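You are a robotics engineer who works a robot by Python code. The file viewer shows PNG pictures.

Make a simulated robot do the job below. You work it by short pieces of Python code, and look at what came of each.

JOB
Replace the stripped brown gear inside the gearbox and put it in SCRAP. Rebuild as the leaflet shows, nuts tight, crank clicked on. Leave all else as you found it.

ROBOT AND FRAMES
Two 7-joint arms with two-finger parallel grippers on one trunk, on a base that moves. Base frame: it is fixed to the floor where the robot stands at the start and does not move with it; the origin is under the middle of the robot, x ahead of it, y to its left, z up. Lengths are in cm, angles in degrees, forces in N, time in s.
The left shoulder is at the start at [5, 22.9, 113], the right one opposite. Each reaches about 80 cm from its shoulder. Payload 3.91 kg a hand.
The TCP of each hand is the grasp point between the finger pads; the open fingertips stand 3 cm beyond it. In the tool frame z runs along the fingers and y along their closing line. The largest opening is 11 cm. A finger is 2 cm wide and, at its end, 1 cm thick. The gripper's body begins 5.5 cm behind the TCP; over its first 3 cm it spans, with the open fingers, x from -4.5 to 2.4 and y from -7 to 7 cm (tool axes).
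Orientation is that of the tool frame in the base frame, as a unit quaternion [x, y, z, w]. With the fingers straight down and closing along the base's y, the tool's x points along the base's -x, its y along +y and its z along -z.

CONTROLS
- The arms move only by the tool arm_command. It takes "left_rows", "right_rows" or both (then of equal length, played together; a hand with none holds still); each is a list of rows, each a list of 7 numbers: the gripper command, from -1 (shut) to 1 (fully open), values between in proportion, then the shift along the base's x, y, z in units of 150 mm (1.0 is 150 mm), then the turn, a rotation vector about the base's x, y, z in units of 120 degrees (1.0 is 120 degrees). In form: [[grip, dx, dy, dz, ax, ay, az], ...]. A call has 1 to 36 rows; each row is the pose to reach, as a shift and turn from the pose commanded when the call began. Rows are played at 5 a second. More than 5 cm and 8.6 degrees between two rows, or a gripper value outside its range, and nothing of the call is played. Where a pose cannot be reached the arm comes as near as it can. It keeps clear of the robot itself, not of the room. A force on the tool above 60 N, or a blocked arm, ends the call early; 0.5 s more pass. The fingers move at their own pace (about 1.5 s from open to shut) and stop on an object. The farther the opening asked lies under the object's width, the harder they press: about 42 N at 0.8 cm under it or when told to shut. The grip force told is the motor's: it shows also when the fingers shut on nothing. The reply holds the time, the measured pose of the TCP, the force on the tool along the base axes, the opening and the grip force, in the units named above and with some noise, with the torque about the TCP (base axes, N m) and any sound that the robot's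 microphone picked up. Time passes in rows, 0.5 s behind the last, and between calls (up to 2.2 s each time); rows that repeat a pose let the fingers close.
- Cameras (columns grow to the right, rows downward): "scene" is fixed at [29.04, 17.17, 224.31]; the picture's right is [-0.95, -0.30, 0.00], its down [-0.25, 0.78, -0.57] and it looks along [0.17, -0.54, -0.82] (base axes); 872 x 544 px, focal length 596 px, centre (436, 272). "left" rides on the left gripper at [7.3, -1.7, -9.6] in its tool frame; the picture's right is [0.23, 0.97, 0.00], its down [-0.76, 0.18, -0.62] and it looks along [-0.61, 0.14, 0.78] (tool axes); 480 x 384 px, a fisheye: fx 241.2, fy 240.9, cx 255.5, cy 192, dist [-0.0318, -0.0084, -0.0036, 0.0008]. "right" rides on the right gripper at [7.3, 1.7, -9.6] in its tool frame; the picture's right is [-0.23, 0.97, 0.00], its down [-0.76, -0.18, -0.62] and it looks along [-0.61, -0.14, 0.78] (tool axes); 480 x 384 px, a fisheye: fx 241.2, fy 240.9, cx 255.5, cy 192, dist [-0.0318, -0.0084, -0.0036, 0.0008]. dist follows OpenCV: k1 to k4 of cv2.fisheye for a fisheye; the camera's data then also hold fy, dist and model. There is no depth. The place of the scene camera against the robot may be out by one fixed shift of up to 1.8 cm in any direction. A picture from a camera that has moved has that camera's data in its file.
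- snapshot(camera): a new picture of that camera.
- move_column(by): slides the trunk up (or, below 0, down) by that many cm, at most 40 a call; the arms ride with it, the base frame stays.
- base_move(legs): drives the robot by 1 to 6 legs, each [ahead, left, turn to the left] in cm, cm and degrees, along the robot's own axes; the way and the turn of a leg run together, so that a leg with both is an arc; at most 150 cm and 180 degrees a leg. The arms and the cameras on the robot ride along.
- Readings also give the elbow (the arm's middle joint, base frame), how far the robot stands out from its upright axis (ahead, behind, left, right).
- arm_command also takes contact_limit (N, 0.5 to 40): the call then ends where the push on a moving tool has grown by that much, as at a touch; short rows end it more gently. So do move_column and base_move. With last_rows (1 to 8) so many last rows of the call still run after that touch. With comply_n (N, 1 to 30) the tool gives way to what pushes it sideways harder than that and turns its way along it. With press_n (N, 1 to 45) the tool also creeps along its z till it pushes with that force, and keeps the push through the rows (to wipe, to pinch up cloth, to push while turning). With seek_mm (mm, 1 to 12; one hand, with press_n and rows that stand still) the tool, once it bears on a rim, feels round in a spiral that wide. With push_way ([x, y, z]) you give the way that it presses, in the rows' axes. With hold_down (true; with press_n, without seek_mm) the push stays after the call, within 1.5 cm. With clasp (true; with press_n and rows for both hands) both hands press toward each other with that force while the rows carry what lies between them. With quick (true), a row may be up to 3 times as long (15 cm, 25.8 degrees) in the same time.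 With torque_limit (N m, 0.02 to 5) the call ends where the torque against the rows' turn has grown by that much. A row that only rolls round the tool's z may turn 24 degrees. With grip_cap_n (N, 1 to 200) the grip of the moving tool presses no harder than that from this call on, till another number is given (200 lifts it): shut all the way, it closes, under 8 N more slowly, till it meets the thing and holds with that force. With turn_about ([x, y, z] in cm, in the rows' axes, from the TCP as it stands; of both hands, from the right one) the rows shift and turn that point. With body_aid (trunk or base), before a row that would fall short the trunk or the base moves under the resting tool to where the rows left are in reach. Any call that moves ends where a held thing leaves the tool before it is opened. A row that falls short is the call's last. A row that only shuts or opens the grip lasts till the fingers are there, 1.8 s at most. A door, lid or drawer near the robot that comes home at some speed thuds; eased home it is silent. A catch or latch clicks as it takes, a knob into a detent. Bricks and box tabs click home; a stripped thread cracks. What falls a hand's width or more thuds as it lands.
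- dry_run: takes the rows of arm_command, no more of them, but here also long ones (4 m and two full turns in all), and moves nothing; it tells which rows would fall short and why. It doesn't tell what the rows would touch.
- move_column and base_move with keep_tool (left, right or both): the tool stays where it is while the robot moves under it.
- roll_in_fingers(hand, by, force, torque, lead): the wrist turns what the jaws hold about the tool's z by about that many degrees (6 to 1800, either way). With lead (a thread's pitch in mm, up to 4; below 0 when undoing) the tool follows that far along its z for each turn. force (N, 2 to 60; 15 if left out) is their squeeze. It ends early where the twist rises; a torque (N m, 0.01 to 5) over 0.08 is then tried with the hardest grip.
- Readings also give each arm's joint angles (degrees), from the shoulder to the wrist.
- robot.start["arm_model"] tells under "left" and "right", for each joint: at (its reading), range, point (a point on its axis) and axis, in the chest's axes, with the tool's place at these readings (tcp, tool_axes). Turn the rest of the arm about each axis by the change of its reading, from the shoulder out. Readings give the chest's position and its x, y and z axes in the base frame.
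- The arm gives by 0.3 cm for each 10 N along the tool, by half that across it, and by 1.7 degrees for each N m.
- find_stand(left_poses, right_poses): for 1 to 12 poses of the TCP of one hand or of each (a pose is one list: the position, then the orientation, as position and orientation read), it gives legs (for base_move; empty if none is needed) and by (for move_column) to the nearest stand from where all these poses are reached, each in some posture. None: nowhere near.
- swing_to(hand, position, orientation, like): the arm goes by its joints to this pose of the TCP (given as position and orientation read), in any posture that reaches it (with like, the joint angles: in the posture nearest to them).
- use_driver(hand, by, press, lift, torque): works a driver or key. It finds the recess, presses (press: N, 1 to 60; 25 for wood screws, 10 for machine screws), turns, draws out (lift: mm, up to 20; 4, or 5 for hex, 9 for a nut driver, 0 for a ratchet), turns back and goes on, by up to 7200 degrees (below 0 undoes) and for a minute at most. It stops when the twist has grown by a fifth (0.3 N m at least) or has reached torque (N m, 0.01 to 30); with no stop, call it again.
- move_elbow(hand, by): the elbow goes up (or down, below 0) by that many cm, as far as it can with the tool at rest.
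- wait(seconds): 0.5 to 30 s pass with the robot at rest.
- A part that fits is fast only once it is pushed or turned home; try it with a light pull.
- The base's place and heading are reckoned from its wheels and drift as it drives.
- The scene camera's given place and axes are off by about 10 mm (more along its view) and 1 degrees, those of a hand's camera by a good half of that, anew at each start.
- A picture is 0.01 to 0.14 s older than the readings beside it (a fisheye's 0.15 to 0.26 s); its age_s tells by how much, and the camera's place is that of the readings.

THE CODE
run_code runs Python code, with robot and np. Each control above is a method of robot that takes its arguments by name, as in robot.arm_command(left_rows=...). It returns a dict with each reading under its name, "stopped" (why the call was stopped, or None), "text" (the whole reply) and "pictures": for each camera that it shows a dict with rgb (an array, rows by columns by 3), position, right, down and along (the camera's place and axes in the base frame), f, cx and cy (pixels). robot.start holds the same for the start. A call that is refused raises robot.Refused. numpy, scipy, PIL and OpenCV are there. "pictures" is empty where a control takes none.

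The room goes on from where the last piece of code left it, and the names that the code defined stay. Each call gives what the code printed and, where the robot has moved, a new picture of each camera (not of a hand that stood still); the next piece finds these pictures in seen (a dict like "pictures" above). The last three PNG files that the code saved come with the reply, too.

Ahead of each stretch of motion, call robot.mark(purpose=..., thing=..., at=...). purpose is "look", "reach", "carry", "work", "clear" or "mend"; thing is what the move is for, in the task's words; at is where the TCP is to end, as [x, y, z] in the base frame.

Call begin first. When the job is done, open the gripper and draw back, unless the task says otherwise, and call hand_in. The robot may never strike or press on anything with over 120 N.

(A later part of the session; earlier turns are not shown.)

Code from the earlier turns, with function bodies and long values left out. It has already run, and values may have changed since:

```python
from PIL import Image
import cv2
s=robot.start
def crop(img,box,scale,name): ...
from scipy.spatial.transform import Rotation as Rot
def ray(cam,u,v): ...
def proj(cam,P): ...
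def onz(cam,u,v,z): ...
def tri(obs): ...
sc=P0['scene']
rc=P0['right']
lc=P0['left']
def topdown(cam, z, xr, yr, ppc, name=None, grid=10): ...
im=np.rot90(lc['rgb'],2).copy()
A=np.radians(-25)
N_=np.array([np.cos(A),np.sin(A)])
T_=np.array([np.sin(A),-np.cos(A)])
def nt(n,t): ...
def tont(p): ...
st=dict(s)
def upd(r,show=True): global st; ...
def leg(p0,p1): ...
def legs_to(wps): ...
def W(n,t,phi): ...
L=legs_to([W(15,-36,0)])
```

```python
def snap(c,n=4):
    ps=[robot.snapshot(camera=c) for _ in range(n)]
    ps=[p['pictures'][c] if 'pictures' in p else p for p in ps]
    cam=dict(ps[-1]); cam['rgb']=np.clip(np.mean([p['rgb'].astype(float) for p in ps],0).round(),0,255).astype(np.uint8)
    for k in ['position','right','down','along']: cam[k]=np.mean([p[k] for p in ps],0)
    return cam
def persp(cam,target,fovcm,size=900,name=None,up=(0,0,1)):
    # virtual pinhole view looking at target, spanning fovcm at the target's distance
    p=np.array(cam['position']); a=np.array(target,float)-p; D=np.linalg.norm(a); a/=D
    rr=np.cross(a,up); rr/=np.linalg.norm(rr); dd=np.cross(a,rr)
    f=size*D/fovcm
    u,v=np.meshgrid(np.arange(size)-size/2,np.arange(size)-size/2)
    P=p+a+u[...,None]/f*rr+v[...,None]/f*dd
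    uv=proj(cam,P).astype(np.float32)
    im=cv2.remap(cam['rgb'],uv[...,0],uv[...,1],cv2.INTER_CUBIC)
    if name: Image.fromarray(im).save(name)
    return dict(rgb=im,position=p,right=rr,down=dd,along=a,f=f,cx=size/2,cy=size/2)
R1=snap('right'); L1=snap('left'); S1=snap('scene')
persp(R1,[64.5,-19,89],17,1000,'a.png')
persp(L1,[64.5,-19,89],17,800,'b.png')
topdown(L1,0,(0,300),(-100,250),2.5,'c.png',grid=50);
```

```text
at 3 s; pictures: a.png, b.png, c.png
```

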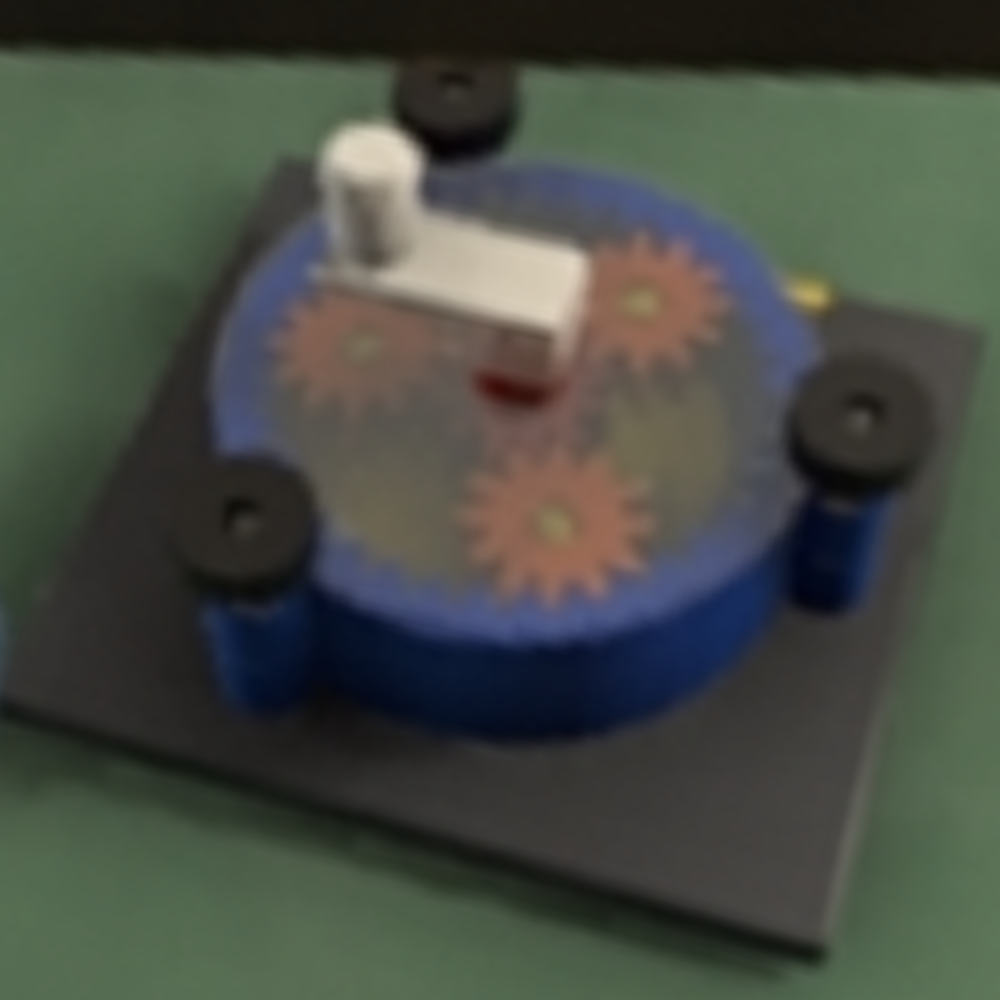

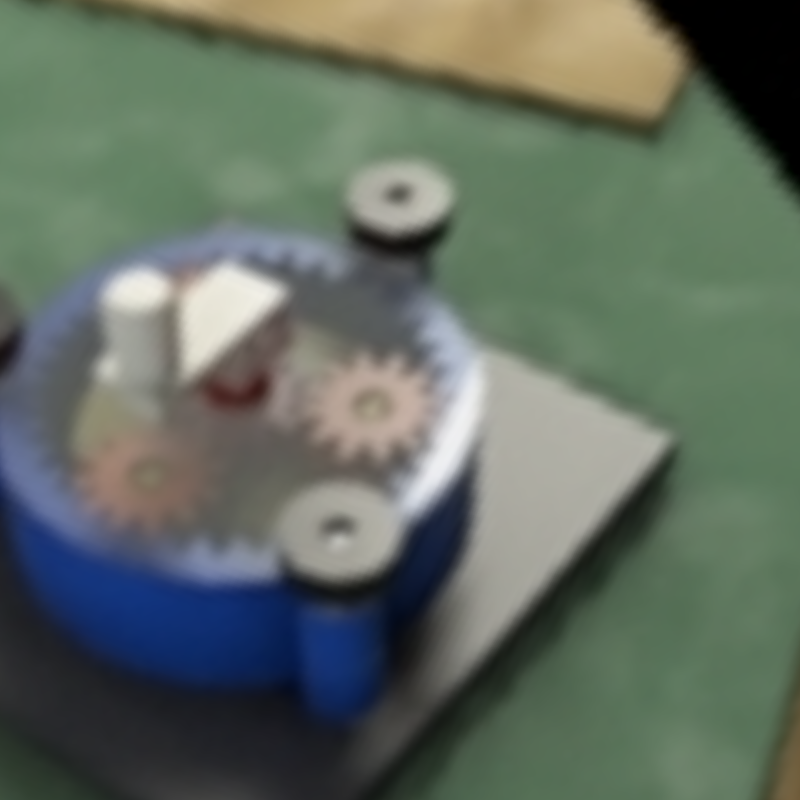

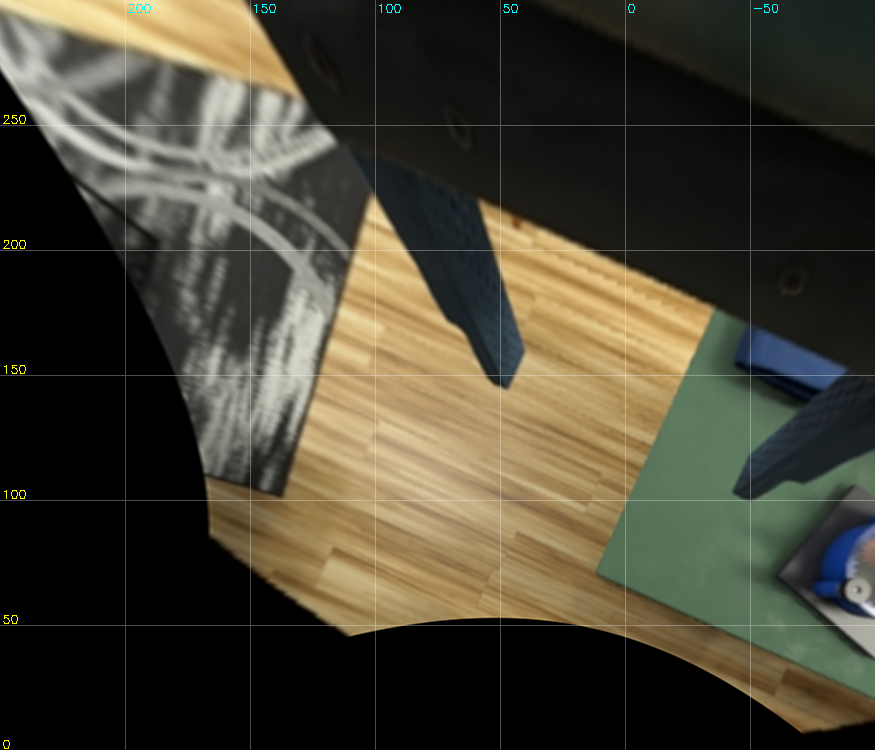

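```python
topdown(R1,0,(0,330),(-100,200),2.5,'a.png',grid=50)
crop(np.rot90(R1['rgb'],2).copy(),(0,60,120,280),4,'b.png')
# heights from the scene camera, assuming vertical things
def vert(cam,foot,top,z0):
    F=onz(cam,*foot,z0); d=ray(cam,*top); p=np.array(cam['position'])
    k=((F-p)[:2]@d[:2])/(d[:2]@d[:2]); return F,p+k*d
F,Tp=vert(S1,(433,153),(432,113),90); print(F,Tp,tont(F))
print('stand foot',tont(onz(S1,443,138,85)),tont(onz(S1,558,98,85)),tont(onz(S1,476,157,85)))
for z in (100,105,110,115): print(z,tont(onz(S1,476,89,z)),tont(onz(S1,562,25,z)))
print(vert(S1,(495,145),(486,89),85),tont(onz(S1,495,145,85)))
print(tont(onz(S1,431,212,86.5)))
```

```text
[  71.8  -114.46   90.  ] [  72.02 -114.39  106.12] [113.45  73.4 ]
stand foot [119.3   84.64] [102.96 127.41] [105.35  85.34]
100 [115.91  96.45] [116.14 143.69]
105 [112.01  91.45] [112.23 136.79]
110 [108.11  86.45] [108.33 129.89]
115 [104.22  81.45] [104.43 122.99]
(array([  54.88, -129.17,   85.  ]), array([  59.32, -128.24,  107.34])) [104.33  93.87]
[99.34 57.23]
at 3 s; pictures: a.png, b.png
```

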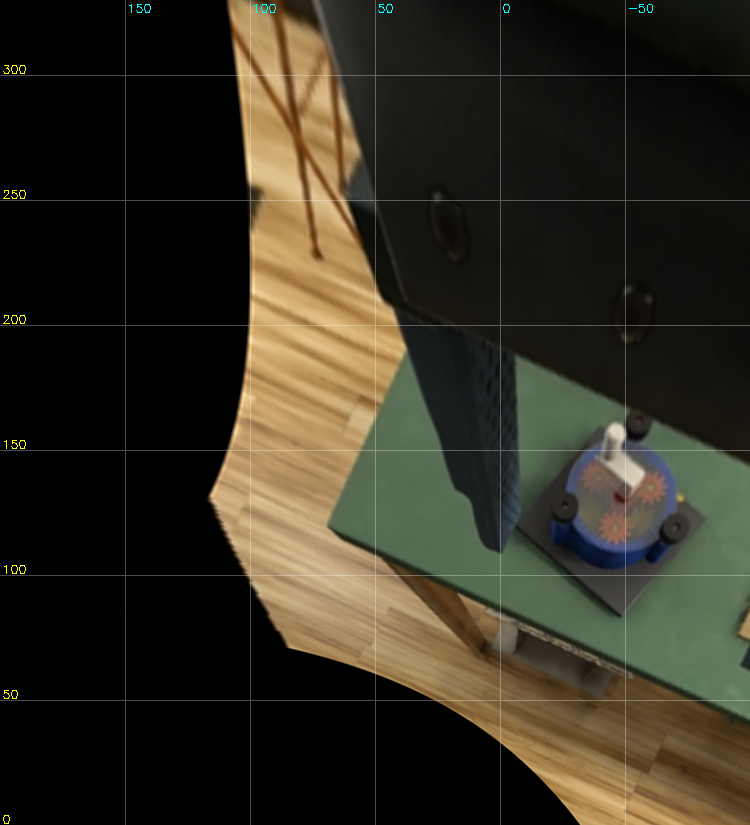

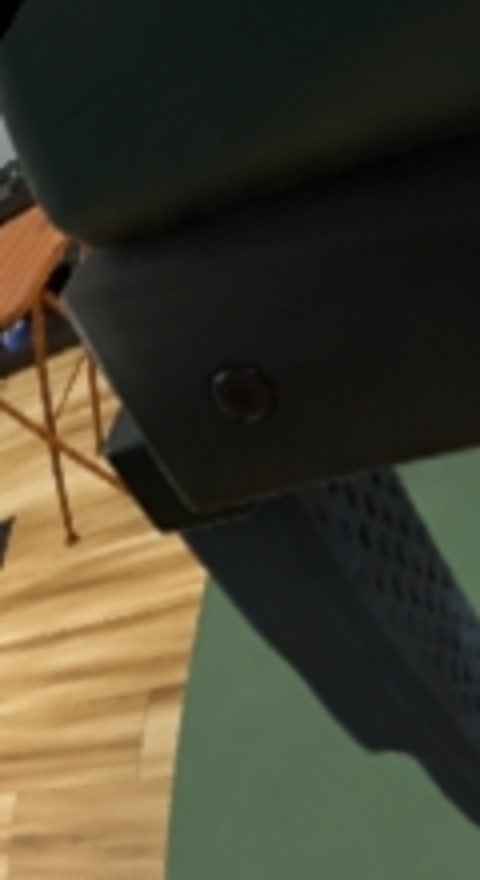

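```python
L=legs_to([W(27,-77,-35),W(88,-86,-90),W(148,-73,-140),W(173,-25,-180),W(173,45,-180)]); print(L)
robot.mark(purpose='look',thing='leaflet',at=[*nt(125,49),109.7])
r=upd(robot.base_move(legs=L))
```

```text
[[-1.0, 43.71, -34.7], [20.98, 60.56, -55.0], [-14.02, 61.82, -50.0], [-7.22, 54.76, -40.0], [0.0, 70.0, 0.0]]
time_s: 29.6
left_position: [92.83, -95.34, 109.71]
left_orientation: [0.977, -0.213, 0.0, 0.0]
left_wrist_force: [0.1, -0.5, -0.3]
left_torque: [0.0, -0.01, -0.02]
left_width: 10.98
left_grasp_force: 0.0
left_joint angles: [100.3, 16.0, -75.5, 80.1, -82.8, 108.5, -113.4]
left_elbow: [94.61, -123.75, 118.85]
right_position: [114.43, -69.64, 107.72]
right_orientation: [0.977, -0.213, 0.0, 0.0]
right_wrist_force: [0.7, -0.3, 0.0]
right_torque: [-0.04, 0.02, -0.03]
right_width: 10.98
right_grasp_force: 0.0
right_joint angles: [-21.4, 133.9, 28.9, 112.8, -52.0, 75.7, -142.6]
right_elbow: [143.55, -64.67, 132.8]
trunk travel left (down, up): [-35.0, 15.3]
robot x, y, heading: [138.34, -111.53, 155.4]
stands out: [52.4, 29.5, 36.3, 52.1]
chest position: [138.23, -111.46, 112.9]
chest axes: [[-0.9089, 0.4171, 0.0], [-0.4171, -0.9089, 0.0002], [0.0001, 0.0002, 1.0]]
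cut short: leg 2
at 30 s; pictures: scene, right, left
```

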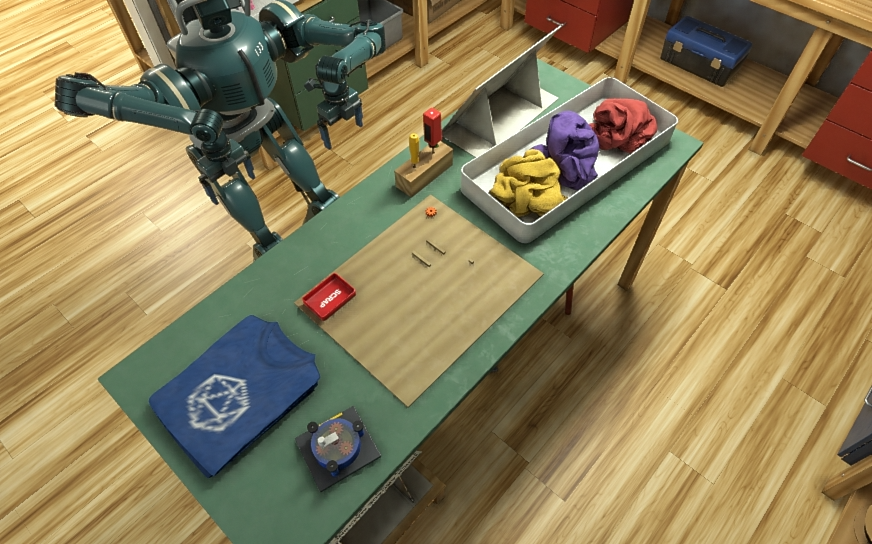

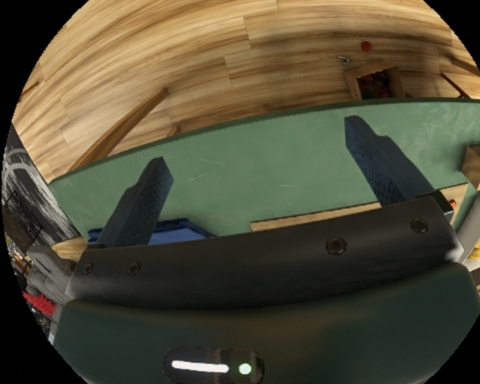

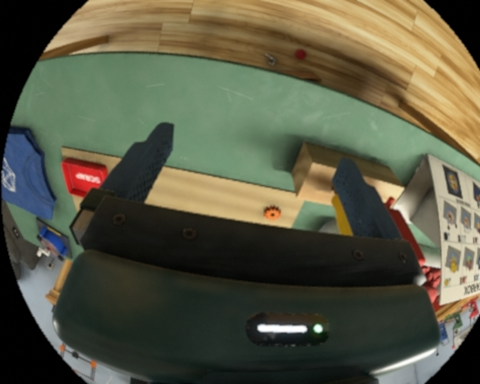

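```python
print(r['stopped'], r.keys())
from scipy.spatial.transform import Slerp
grip={'left':1.0,'right':1.0}
def pose(h): return np.array(st[h+'_position'],float),Rot.from_quat(st[h+'_orientation'])
def down(yaw,pitch=0,roll=0):
    # fingers down, 'ahead' of the hand (tool -x) along yaw; pitch tips the fingers ahead
    return Rot.from_euler('z',yaw,degrees=True)*Rot.from_euler('y',-pitch,degrees=True)*Rot.from_euler('x',roll,degrees=True)*Rot.from_quat([0,1,0,0])
def g_of(w): return float(np.clip(w/11*2-1,-1,1))
def plan(h,wps,v=4.0,w=7.5,start=None,blend=True,minrows=1):
    # wps: list of (pos, rot or None, grip or None); returns rows
    p0,R0=pose(h) if start is None else start
    pts=[(p0,R0,grip[h])]
    for p,R,g in wps:
        pts.append((np.array(p,float) if p is not None else pts[-1][0],R if R is not None else pts[-1][1],g if g is not None else pts[-1][2]))
    cost=[0]
    for a,b in zip(pts[:-1],pts[1:]):
        c=max(np.linalg.norm(b[0]-a[0])/v,np.degrees((b[1]*a[1].inv()).magnitude())/w,abs(b[2]-a[2])/0.3,1e-3)
        cost.append(cost[-1]+c)
    cost=np.array(cost); Tt=cost[-1]
    n=max(minrows,int(np.ceil(Tt+ (1.5 if Tt>2 else 0))))
    # trapezoid profile
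    wts=np.ones(n)
    if n>=4: wts[0]=0.55; wts[-1]=0.3; wts[-2]=0.7
    ss=np.cumsum(wts)/wts.sum()*Tt
    sl=Slerp(cost,Rot.concatenate([q[1] for q in pts]))
    rows=[]
    for x in ss:
        x=min(x,Tt)
        p=np.array([np.interp(x,cost,[q[0][i] for q in pts]) for i in range(3)])
        g=np.interp(x,cost,[q[2] for q in pts])
        rv=(sl(x)*R0.inv()).as_rotvec()
        rows.append([float(g),*((p-p0)/15).tolist(),*(np.degrees(rv)/120).tolist()])
    return rows
def brief(r,hs=('left','right')):
    o=f"t={r['time_s']} stopped={r['stopped']}"
    for h in hs:
        R=Rot.from_quat(r[h+'_orientation']).as_matrix()
        yaw=np.degrees(np.arctan2(-R[1,0],-R[0,0])); tilt=np.degrees(np.arccos(np.clip(-R[2,2],-1,1)))
        o+=f"\n {h}: p={r[h+'_position']} yaw={yaw:.1f} tilt={tilt:.1f} F={r[h+'_wrist_force']} T={r[h+'_torque']} w={r[h+'_width']} gf={r[h+'_grasp_force']} q={r[h+'_joint angles']}"
    known={'time_s','stopped','text','pictures','trunk travel left (down, up)','robot x, y, heading','stands out','chest position','chest axes'}
    for line in r['text'].split('\n'):
        k=line.split(':')[0]
        if k in known or k.endswith(('_position','_orientation','_wrist_force','_torque','_width','_grasp_force','_joint angles','_elbow')): continue
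        o+='\n  * '+line
    print(o)
def cmd(h,rows,**kw):
    r=robot.arm_command(**{h+'_rows':rows},**kw); upd(r,False); grip[h]=rows[-1][0]; brief(r,(h,)); return r
def go(h,wps,v=4.0,w=7.5,hold=0,minrows=1,**kw):
    rows=plan(h,wps,v,w,minrows=minrows); rows+= [rows[-1]]*hold
    assert len(rows)<=36,len(rows)
    return cmd(h,rows,**kw)
def dry(h,wps,**k):
    r=robot.dry_run(**{h+'_rows':plan(h,wps,**k)[:36]}); print(r['text']); return r
L2=snap('left'); R2=snap('right'); S2=snap('scene')
print(tri([(S2,431,212),(L2,273,213),(R2,453,204)]))
print(tri([(S2,443,138),(L2,428,154)]), tri([(S2,476,89),(L2,440,305)]))
tp=[*nt(127,104),110]
dry('left',[(tp,down(155,47),None)])
```

```text
None dict_keys(['stopped', 'text', 'time_s', 'left_position', 'left_orientation', 'left_wrist_force', 'left_torque', 'left_width', 'left_grasp_force', 'left_joint angles', 'left_elbow', 'right_position', 'right_orientation', 'right_wrist_force', 'right_torque', 'right_width', 'right_grasp_force', 'right_joint angles', 'right_elbow', 'trunk travel left (down, up)', 'robot x, y, heading', 'stands out', 'chest position', 'chest axes', 'cut short', 'pictures'])
(array([ 66.7 , -94.5 ,  84.89]), [[-2.0, 1.2], [4.2, 2.3], [-1.1, 0.3]])
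(array([  73.42, -130.44,   81.46]), [[-0.2, 0.7], [0.9, 0.4]]) (array([  61.09, -122.69,  110.09]), [[-0.1, 2.8], [3.1, 1.5]])
left hand would fall short: row 13, 14, 15, 16 (row 13: joint 7 at its end (1 is at the shoulder); short by 1.1 cm and 1.0 degrees; another posture of the arm reaches the last pose; with body_aid the robot looks for a place from which the rows are in reach)
at 30 s; pictures: scene
```

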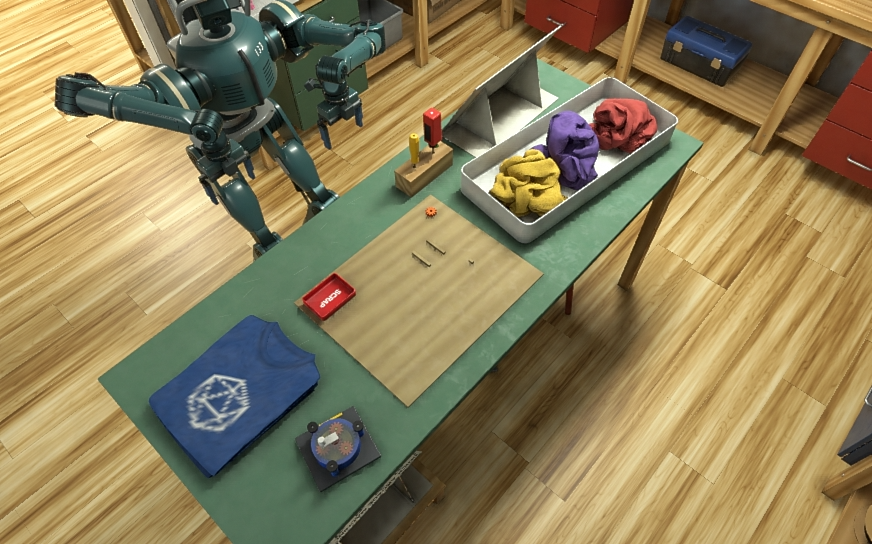

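```python
AM=s['arm_model']
def fk(h,q,chest=None):
    m=AM[h]; R=np.eye(3); t=np.zeros(3); pts=[]
    for i in range(7):
        a=np.array(m['axis'][i]); a=a/np.linalg.norm(a); p=np.array(m['point'][i])
        pts.append(R@p+t)
        Ri=Rot.from_rotvec(a*np.radians(q[i]-m['at'][i])).as_matrix()
        t=t+R@(p-Ri@p); R=R@Ri
    P=R@np.array(m['tcp'])+t; Rt=R@np.array(m['tool_axes']).T
    cp,ca=(np.array(st['chest position']),np.array(st['chest axes']).T) if chest is None else chest
    return cp+ca@P, ca@Rt, [cp+ca@x for x in pts]
print(fk('left',st['left_joint angles'])[:2], st['left_position'])
for yaw,pit,tt,nn in [(170,47,101,127),(180,47,97,127),(165,40,103,127),(175,45,102,124)]:
    print(yaw,pit,tt); dry('left',[([*nt(nn,tt),110],down(yaw,pit),None)])
```

```text
(array([ 92.91, -95.42, 109.64]), array([[ 0.91, -0.42, -0.  ],
       [-0.42, -0.91,  0.  ],
       [-0.  , -0.  , -1.  ]])) [92.83, -95.34, 109.71]
170 47 101
every row is in reach
180 47 97
every row is in reach
165 40 103
left hand would fall short: row 16 (row 16: joint 7 at its end (1 is at the shoulder); short by 1.3 cm and 1.0 degrees; another posture of the arm reaches the last pose; with body_aid the robot looks for a place from which the rows are in reach)
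175 45 102
every row is in reach
at 30 s; pictures: scene
```

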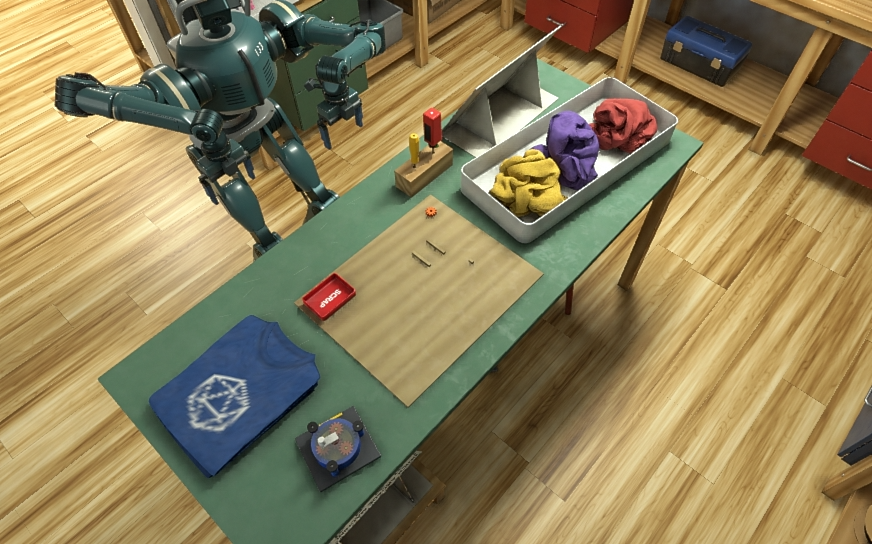

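```python
tp=[*nt(127.5,104),111]
robot.mark(purpose='look',thing='leaflet',at=tp)
dr=dry('left',[(tp,down(172,46),None)])
if 'every row' in dr['text']:
    go('left',[(tp,down(172,46),None)])
    L3=snap('left',8)
    crop(np.rot90(L3['rgb'],2).copy(),(0,120,480,384),3.2,'a.png')
```

```text
every row is in reach
t=33.2 stopped=None
 left: p=[71.71, -148.15, 110.88] yaw=171.7 tilt=45.7 F=[0.1, -0.4, -0.6] T=[-0.03, -0.01, 0.02] w=10.98 gf=0.0 q=[104.4, 94.7, -82.5, 92.0, -101.2, 67.4, -166.2]
  * left joints allow a turn about the tool's z of: [0.0, -330.0]
at 33 s; pictures: scene, left, a.png
```

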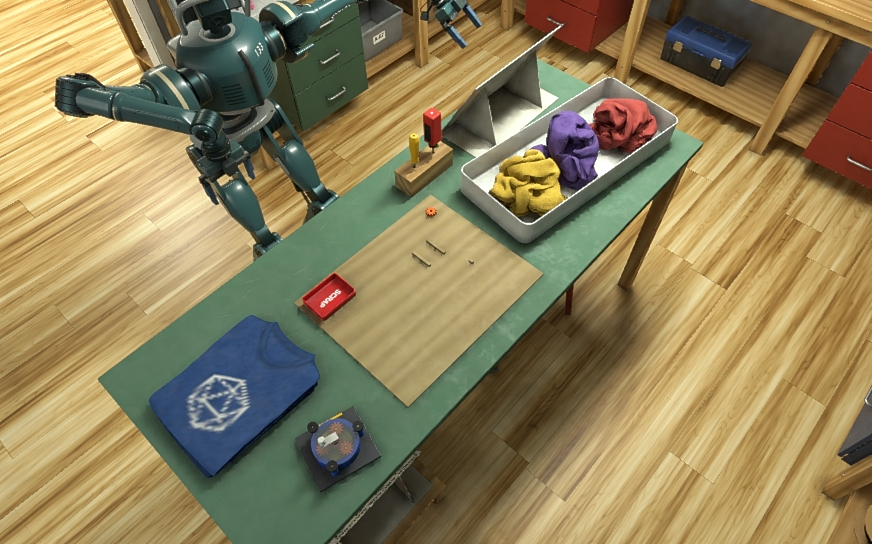

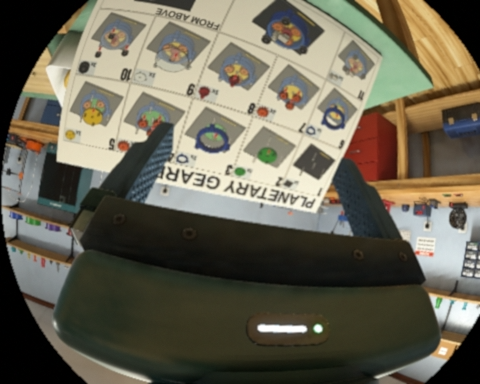

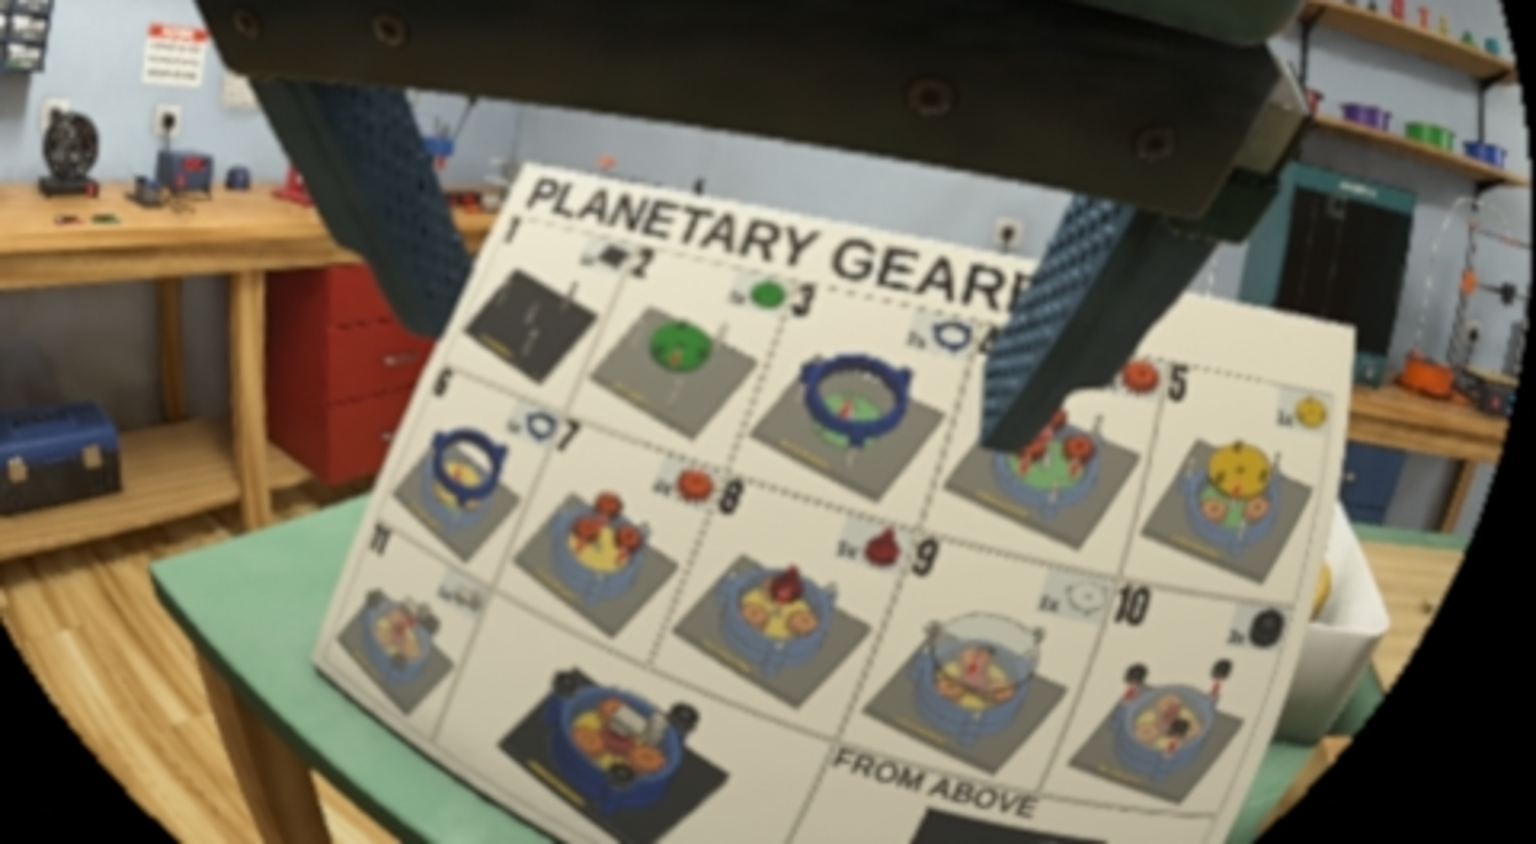

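```python
L3=snap('left',16)
def rect(cam,corn_px,uvs,W_,H_,box,ppu):
    D=np.array([ray(cam,*c) for c in corn_px]); B=np.array([cam['right'],cam['down'],cam['along']])
    Dc=D@B.T; xy=Dc[:,:2]/Dc[:,2:]
    Hm,_=cv2.findHomography(np.array(uvs,float),xy)
    u,v=np.meshgrid(np.arange(box[0],box[2],1/ppu),np.arange(box[1],box[3],1/ppu))
    q=np.stack([u,v,np.ones_like(u)],-1)@Hm.T
    q=q*np.sign(q[...,2:].mean())
    uv=proj(cam,cam['position']+q@B).astype(np.float32)
    return cv2.remap(cam['rgb'],uv[...,0],uv[...,1],cv2.INTER_LANCZOS4)
def unrot(x,y): return (479-(x/3.2-0.35),383-(y/3.2+120-0.35))
c=[unrot(524,163),unrot(1355,326),unrot(1292,607),unrot(314,665)]
# grid crossings: use top corners and the grid
c=[unrot(524,163),unrot(1355,326),unrot(1225,815),unrot(364,520)]
im=rect(L3,c,[(0,0),(42,0),(42,21.2),(0,21.2)],42,30,(-1,-1,43,31),36)
def sharp(im,s=6,a=1.0):
    f=im.astype(np.float32); return np.clip(f+a*(f-cv2.GaussianBlur(f,(0,0),s)),0,255).astype(np.uint8)
Image.fromarray(sharp(im)).save('a.png')
Image.fromarray(sharp(rect(L3,c,[(0,0),(42,0),(42,21.2),(0,21.2)],42,30,(8,3,34,13),64),10)).save('b.png')
Image.fromarray(sharp(rect(L3,c,[(0,0),(42,0),(42,21.2),(0,21.2)],42,30,(16,11,43,23),60),10)).save('c.png')
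```

```text
at 33 s; pictures: a.png, b.png, c.png
```

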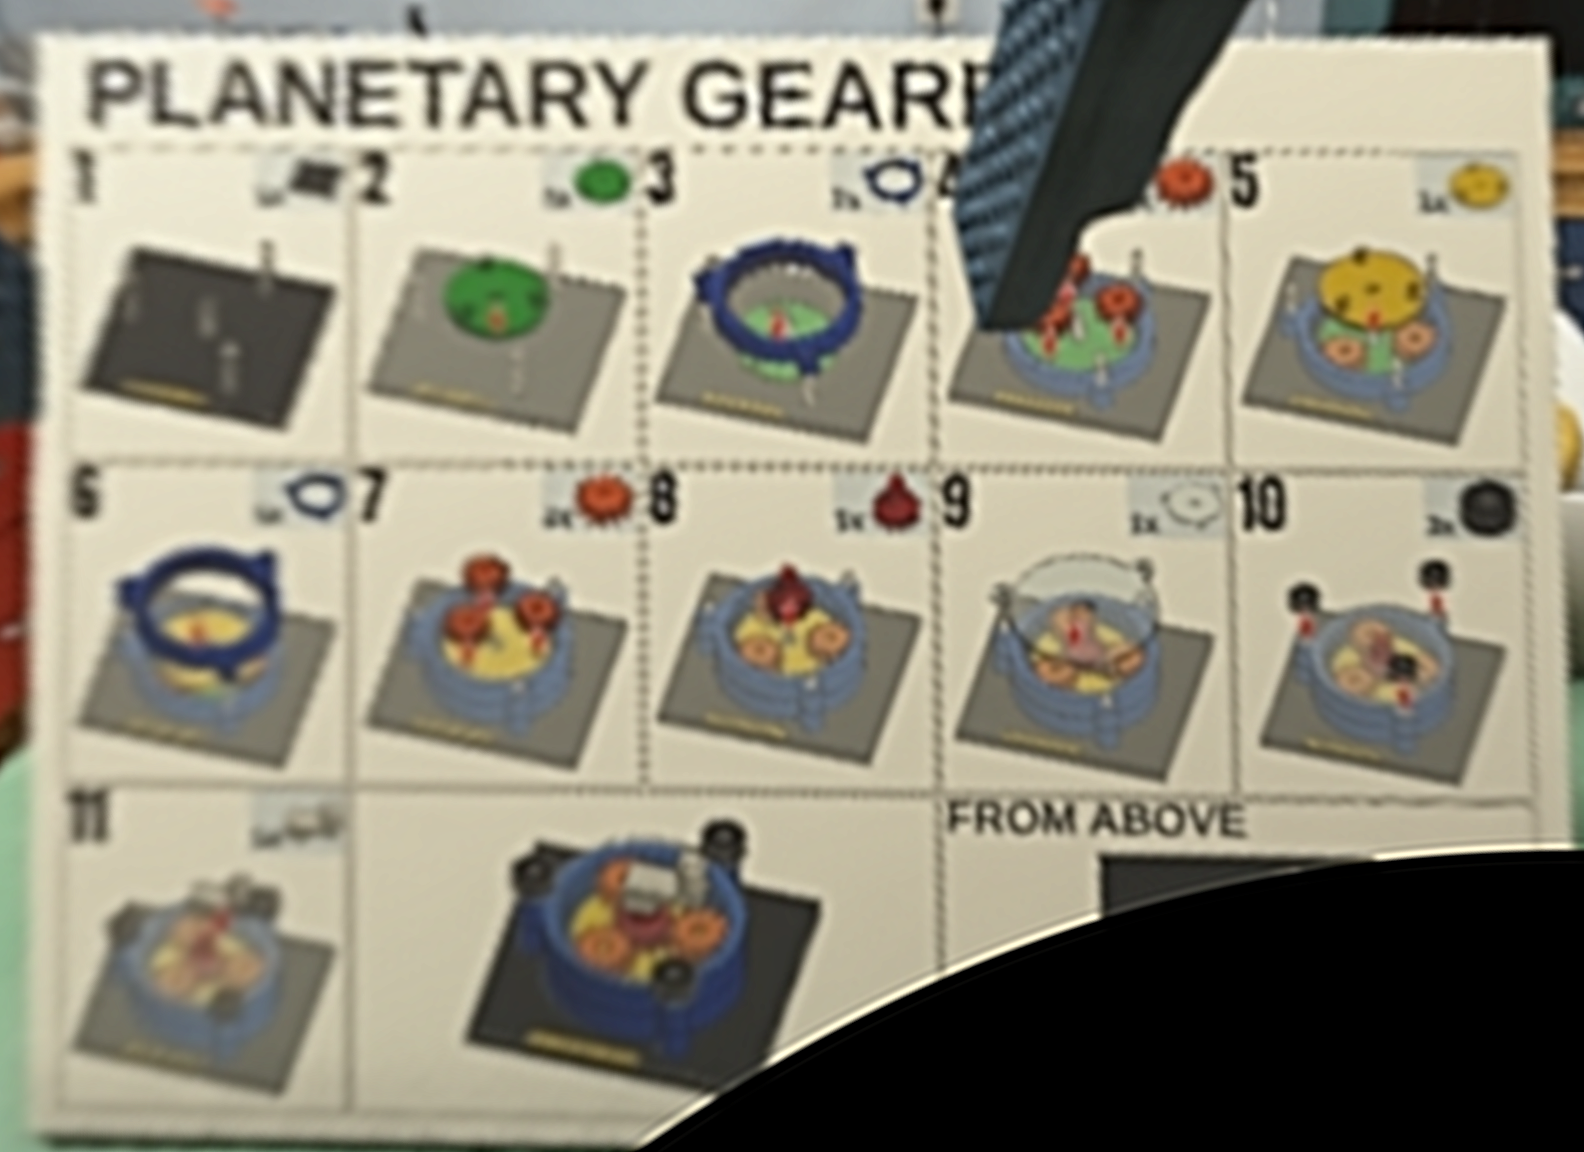

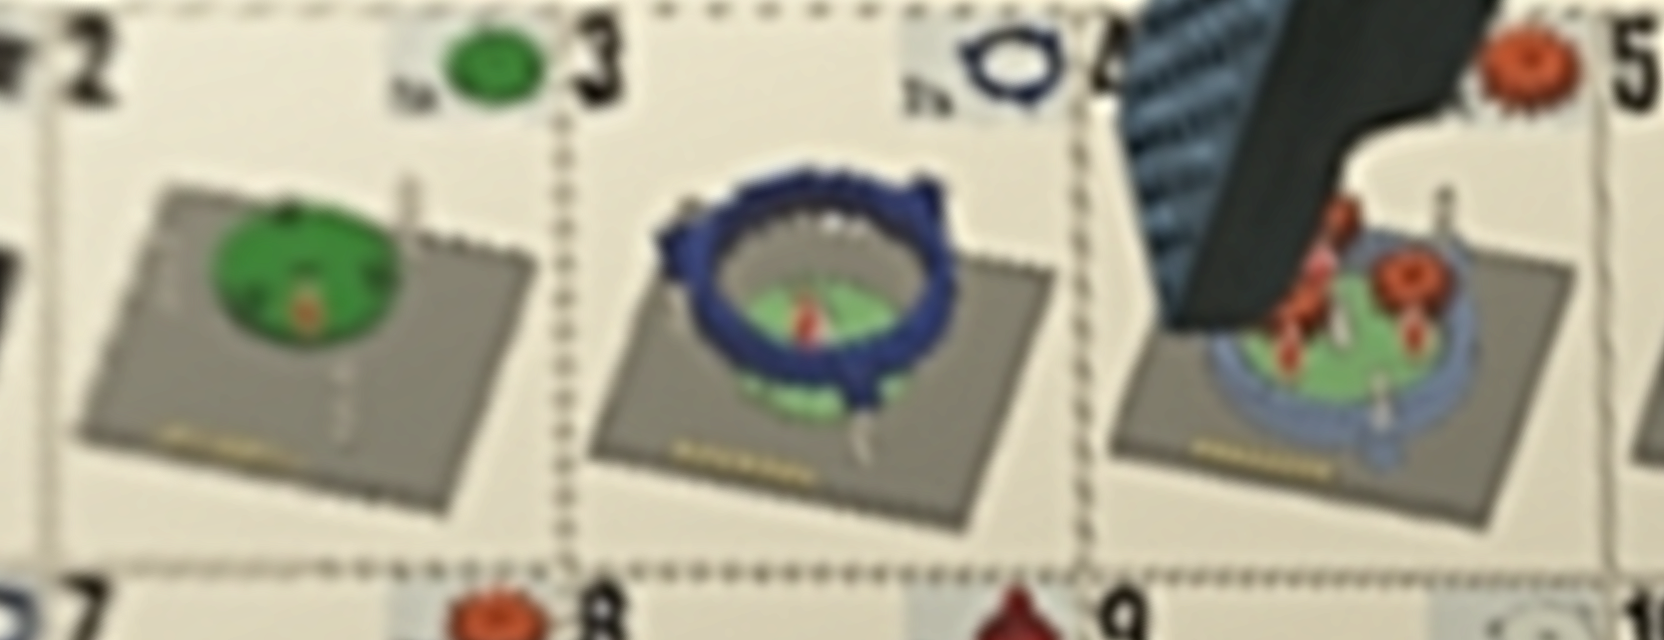

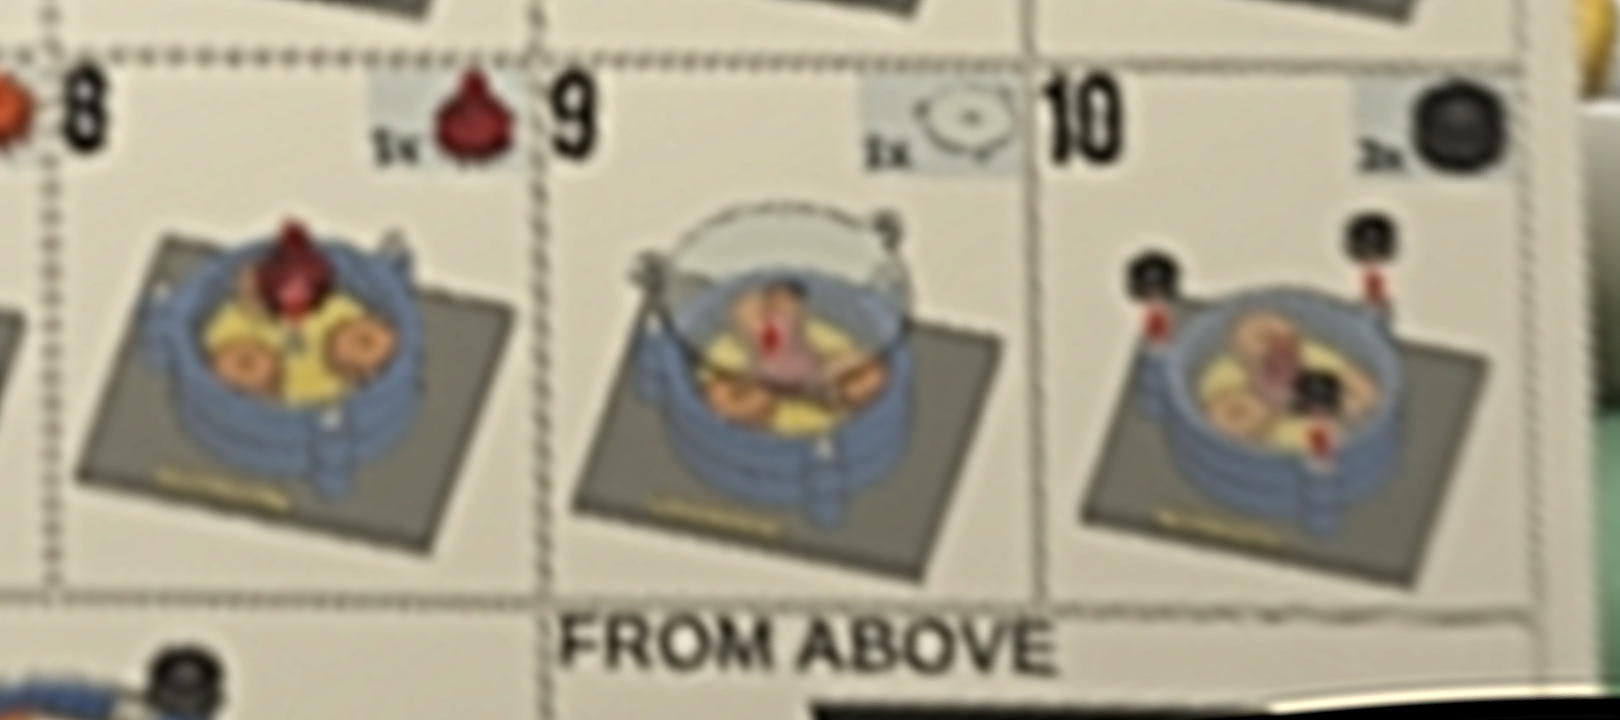

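```python
tp=[*nt(128,92),106]
robot.mark(purpose='look',thing='leaflet',at=tp)
dr=dry('left',[(tp,down(165,24),None)])
if 'every row' in dr['text']:
    go('left',[(tp,down(165,24),None)])
    L4=snap('left',8)
    persp(L4,[*nt(115,97),93],34,1300,'a.png')
```

```text
every row is in reach
t=34.8 stopped=None
 left: p=[77.07, -137.41, 105.86] yaw=165.0 tilt=24.3 F=[-0.3, -0.2, 0.5] T=[-0.01, 0.02, 0.0] w=10.98 gf=0.0 q=[99.8, 85.9, -81.1, 101.3, -96.1, 86.1, -155.4]
  * left joints allow a turn about the tool's z of: [10.0, -320.0]
at 35 s; pictures: scene, left, a.png
```

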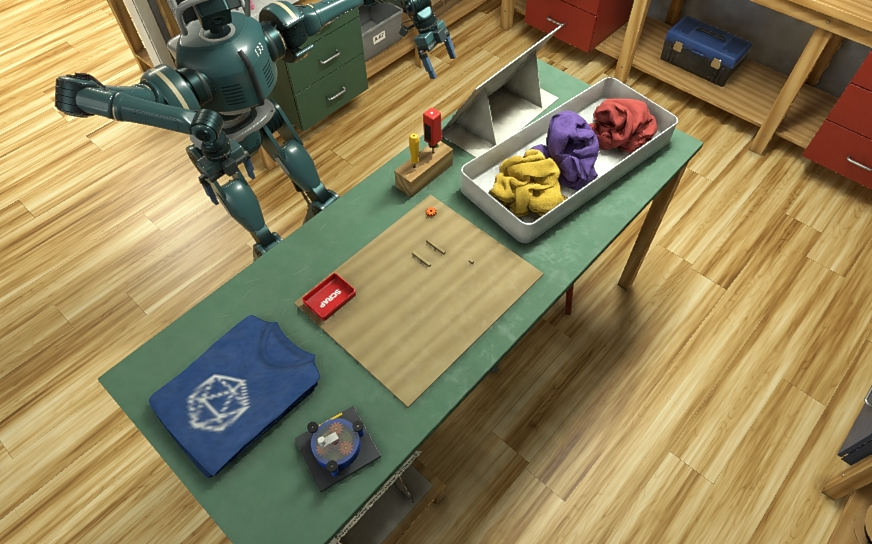

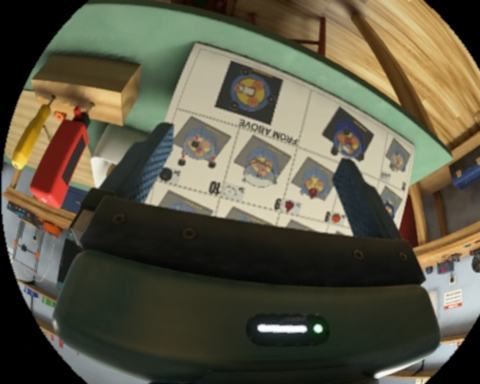

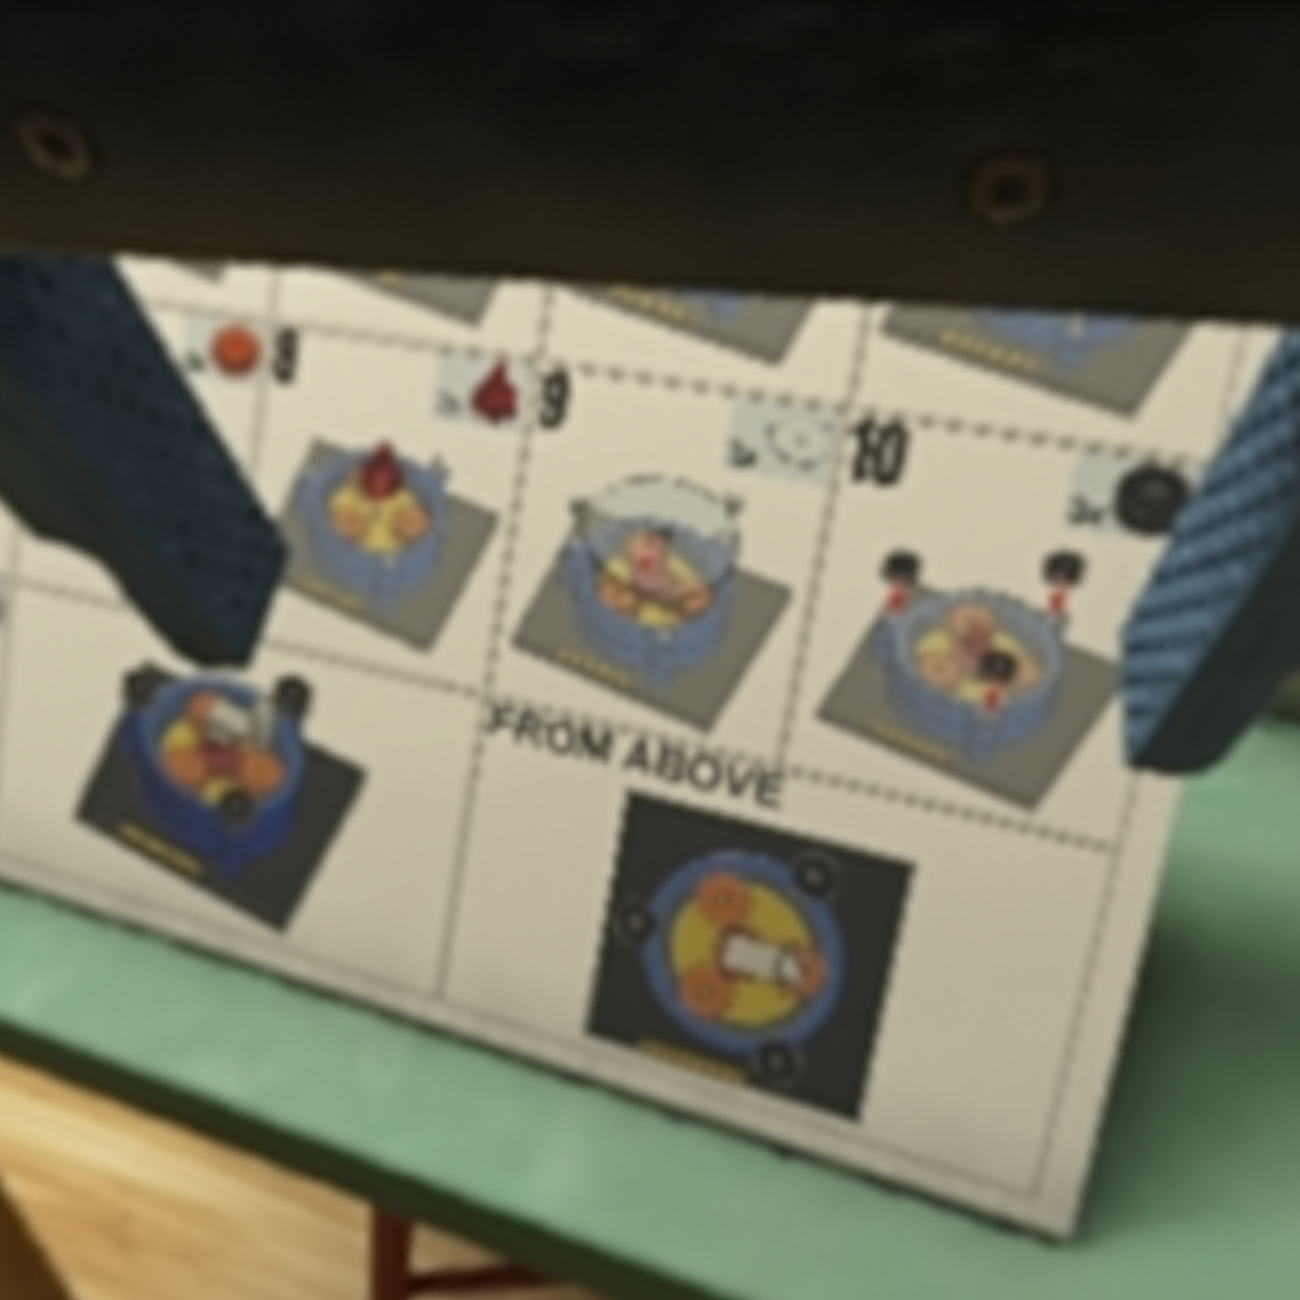

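```python
robot.mark(purpose='reach',thing='spare gear',at=[66.7,-94.5,88])
go('left',[([*nt(127,72),113],down(175),g_of(7))])
L=legs_to([W(152,23,-180)]); print(L)
r=robot.base_move(legs=L); upd(r,False); brief(r); print(r['robot x, y, heading'],r['stands out'],r['left_elbow'])
```

```text
t=36.9 stopped=None
 left: p=[84.75, -118.86, 113.27] yaw=175.2 tilt=0.0 F=[0.3, -1.1, 0.2] T=[-0.03, 0.07, 0.01] w=6.97 gf=0.1 q=[117.3, 52.9, -92.7, 91.9, -72.3, 108.3, -118.7]
  * left joints allow a turn about the tool's z of: [50.0, -300.0]
[[20.45, -19.67, -0.4]]
t=39.3 stopped=None
 left: p=[74.33, -93.05, 113.26] yaw=175.1 tilt=0.1 F=[0.9, -0.5, 0.3] T=[0.02, 0.02, 0.05] w=6.97 gf=0.1 q=[117.3, 53.0, -92.7, 91.9, -72.4, 108.4, -118.8]
 right: p=[104.22, -43.74, 107.92] yaw=155.2 tilt=0.1 F=[0.2, -0.4, 0.4] T=[0.06, 0.03, 0.06] w=10.98 gf=0.1 q=[-21.4, 133.8, 28.9, 112.8, -52.0, 75.8, -142.6]
[127.78, -86.02, 154.7] [50.3, 29.5, 52.8, 52.0] [87.49, -118.17, 122.28]
at 39 s; pictures: scene, right, left
```

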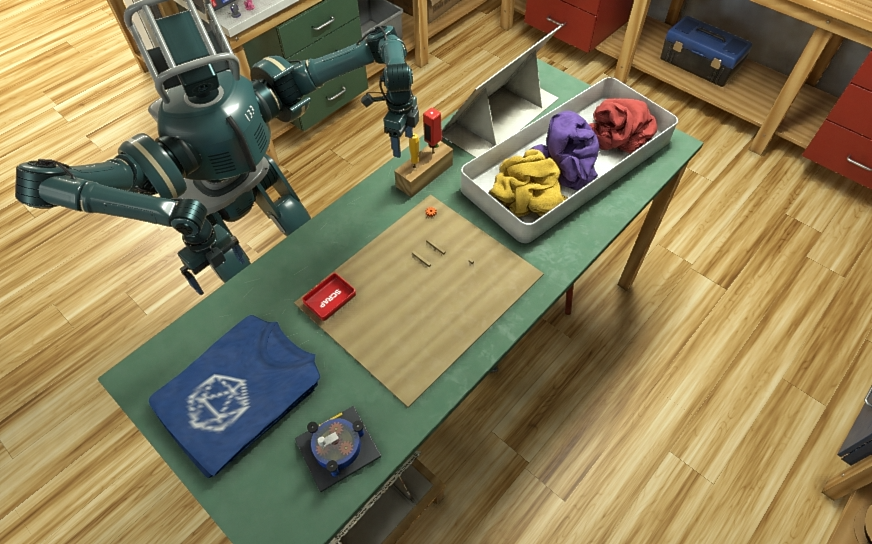

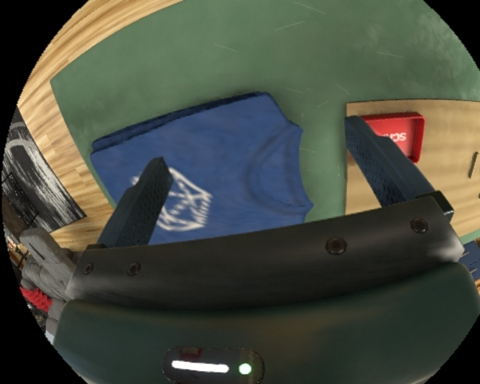

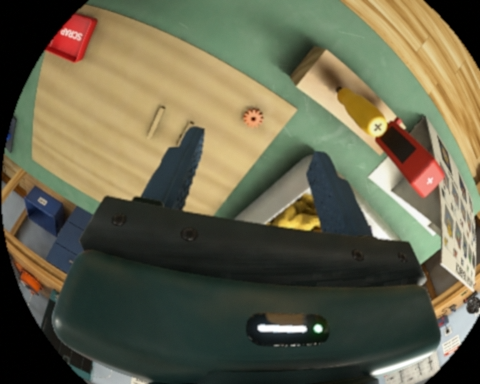

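```python
L5=snap('left',6); S5=snap('scene'); R5=snap('right',6)
P,e=tri([(L5,378,127),(L4,20,162)]); print('yellow top',P,tont(P),e)
P,e=tri([(L5,378,127),(S5,414,135)]); print('yellow top',P,tont(P),e)
P,e=tri([(L5,430,181),(S5,432,112)]); print('red top',P,tont(P),e)
P,e=tri([(L5,253,117),(S5,431,212)]); print('spare',P,tont(P),e)
P,e=tri([(L5,253,117),(L2,273,213)]); print('spare',P,tont(P),e)
def toolpts(h,pts,state=None):
    state=state or st
    p=np.array(state[h+'_position']); R=Rot.from_quat(state[h+'_orientation'])
    return p+R.apply(pts)
def overlay(cam,pts,box,scale,name,col=(255,255,0)):
    im=np.array(Image.fromarray(cam['rgb']).crop(box).resize((int((box[2]-box[0])*scale),int((box[3]-box[1])*scale)),Image.BICUBIC))
    for P in pts:
        u,v=proj(cam,P); cv2.circle(im,(int((u+0.5-box[0])*scale),int((v+0.5-box[1])*scale)),3,col,-1)
    Image.fromarray(im).save(name)
def fpts(w): return [[x,sy*(w/2+t),z] for x in(-1,1) for sy in(-1,1) for t in (0,) for z in (3,0)]
overlay(L5,toolpts('left',fpts(6.97)),(130,90,380,230),6,'a.png')
overlay(R5,toolpts('right',fpts(10.98)),(100,90,440,260),4.5,'b.png')
```

```text
yellow top [  75.05 -105.34  102.14] [112.54  63.75] [[0.3, 4.5], [-1.3, -2.8]]
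yellow top [  75.29 -105.45  103.33] [112.8   63.75] [[6.9, 7.7], [-2.0, 2.9]]
red top [  72.05 -114.08  105.45] [113.52  72.94] [[6.5, 4.2], [-0.5, 3.4]]
spare [ 66.86 -94.09  85.11] [100.37  57.02] [[3.1, 5.2], [-2.9, 1.6]]
spare [ 67.61 -93.62  84.94] [100.84  56.28] [[0.9, 0.4], [-0.8, -0.1]]
at 39 s; pictures: a.png, b.png
```

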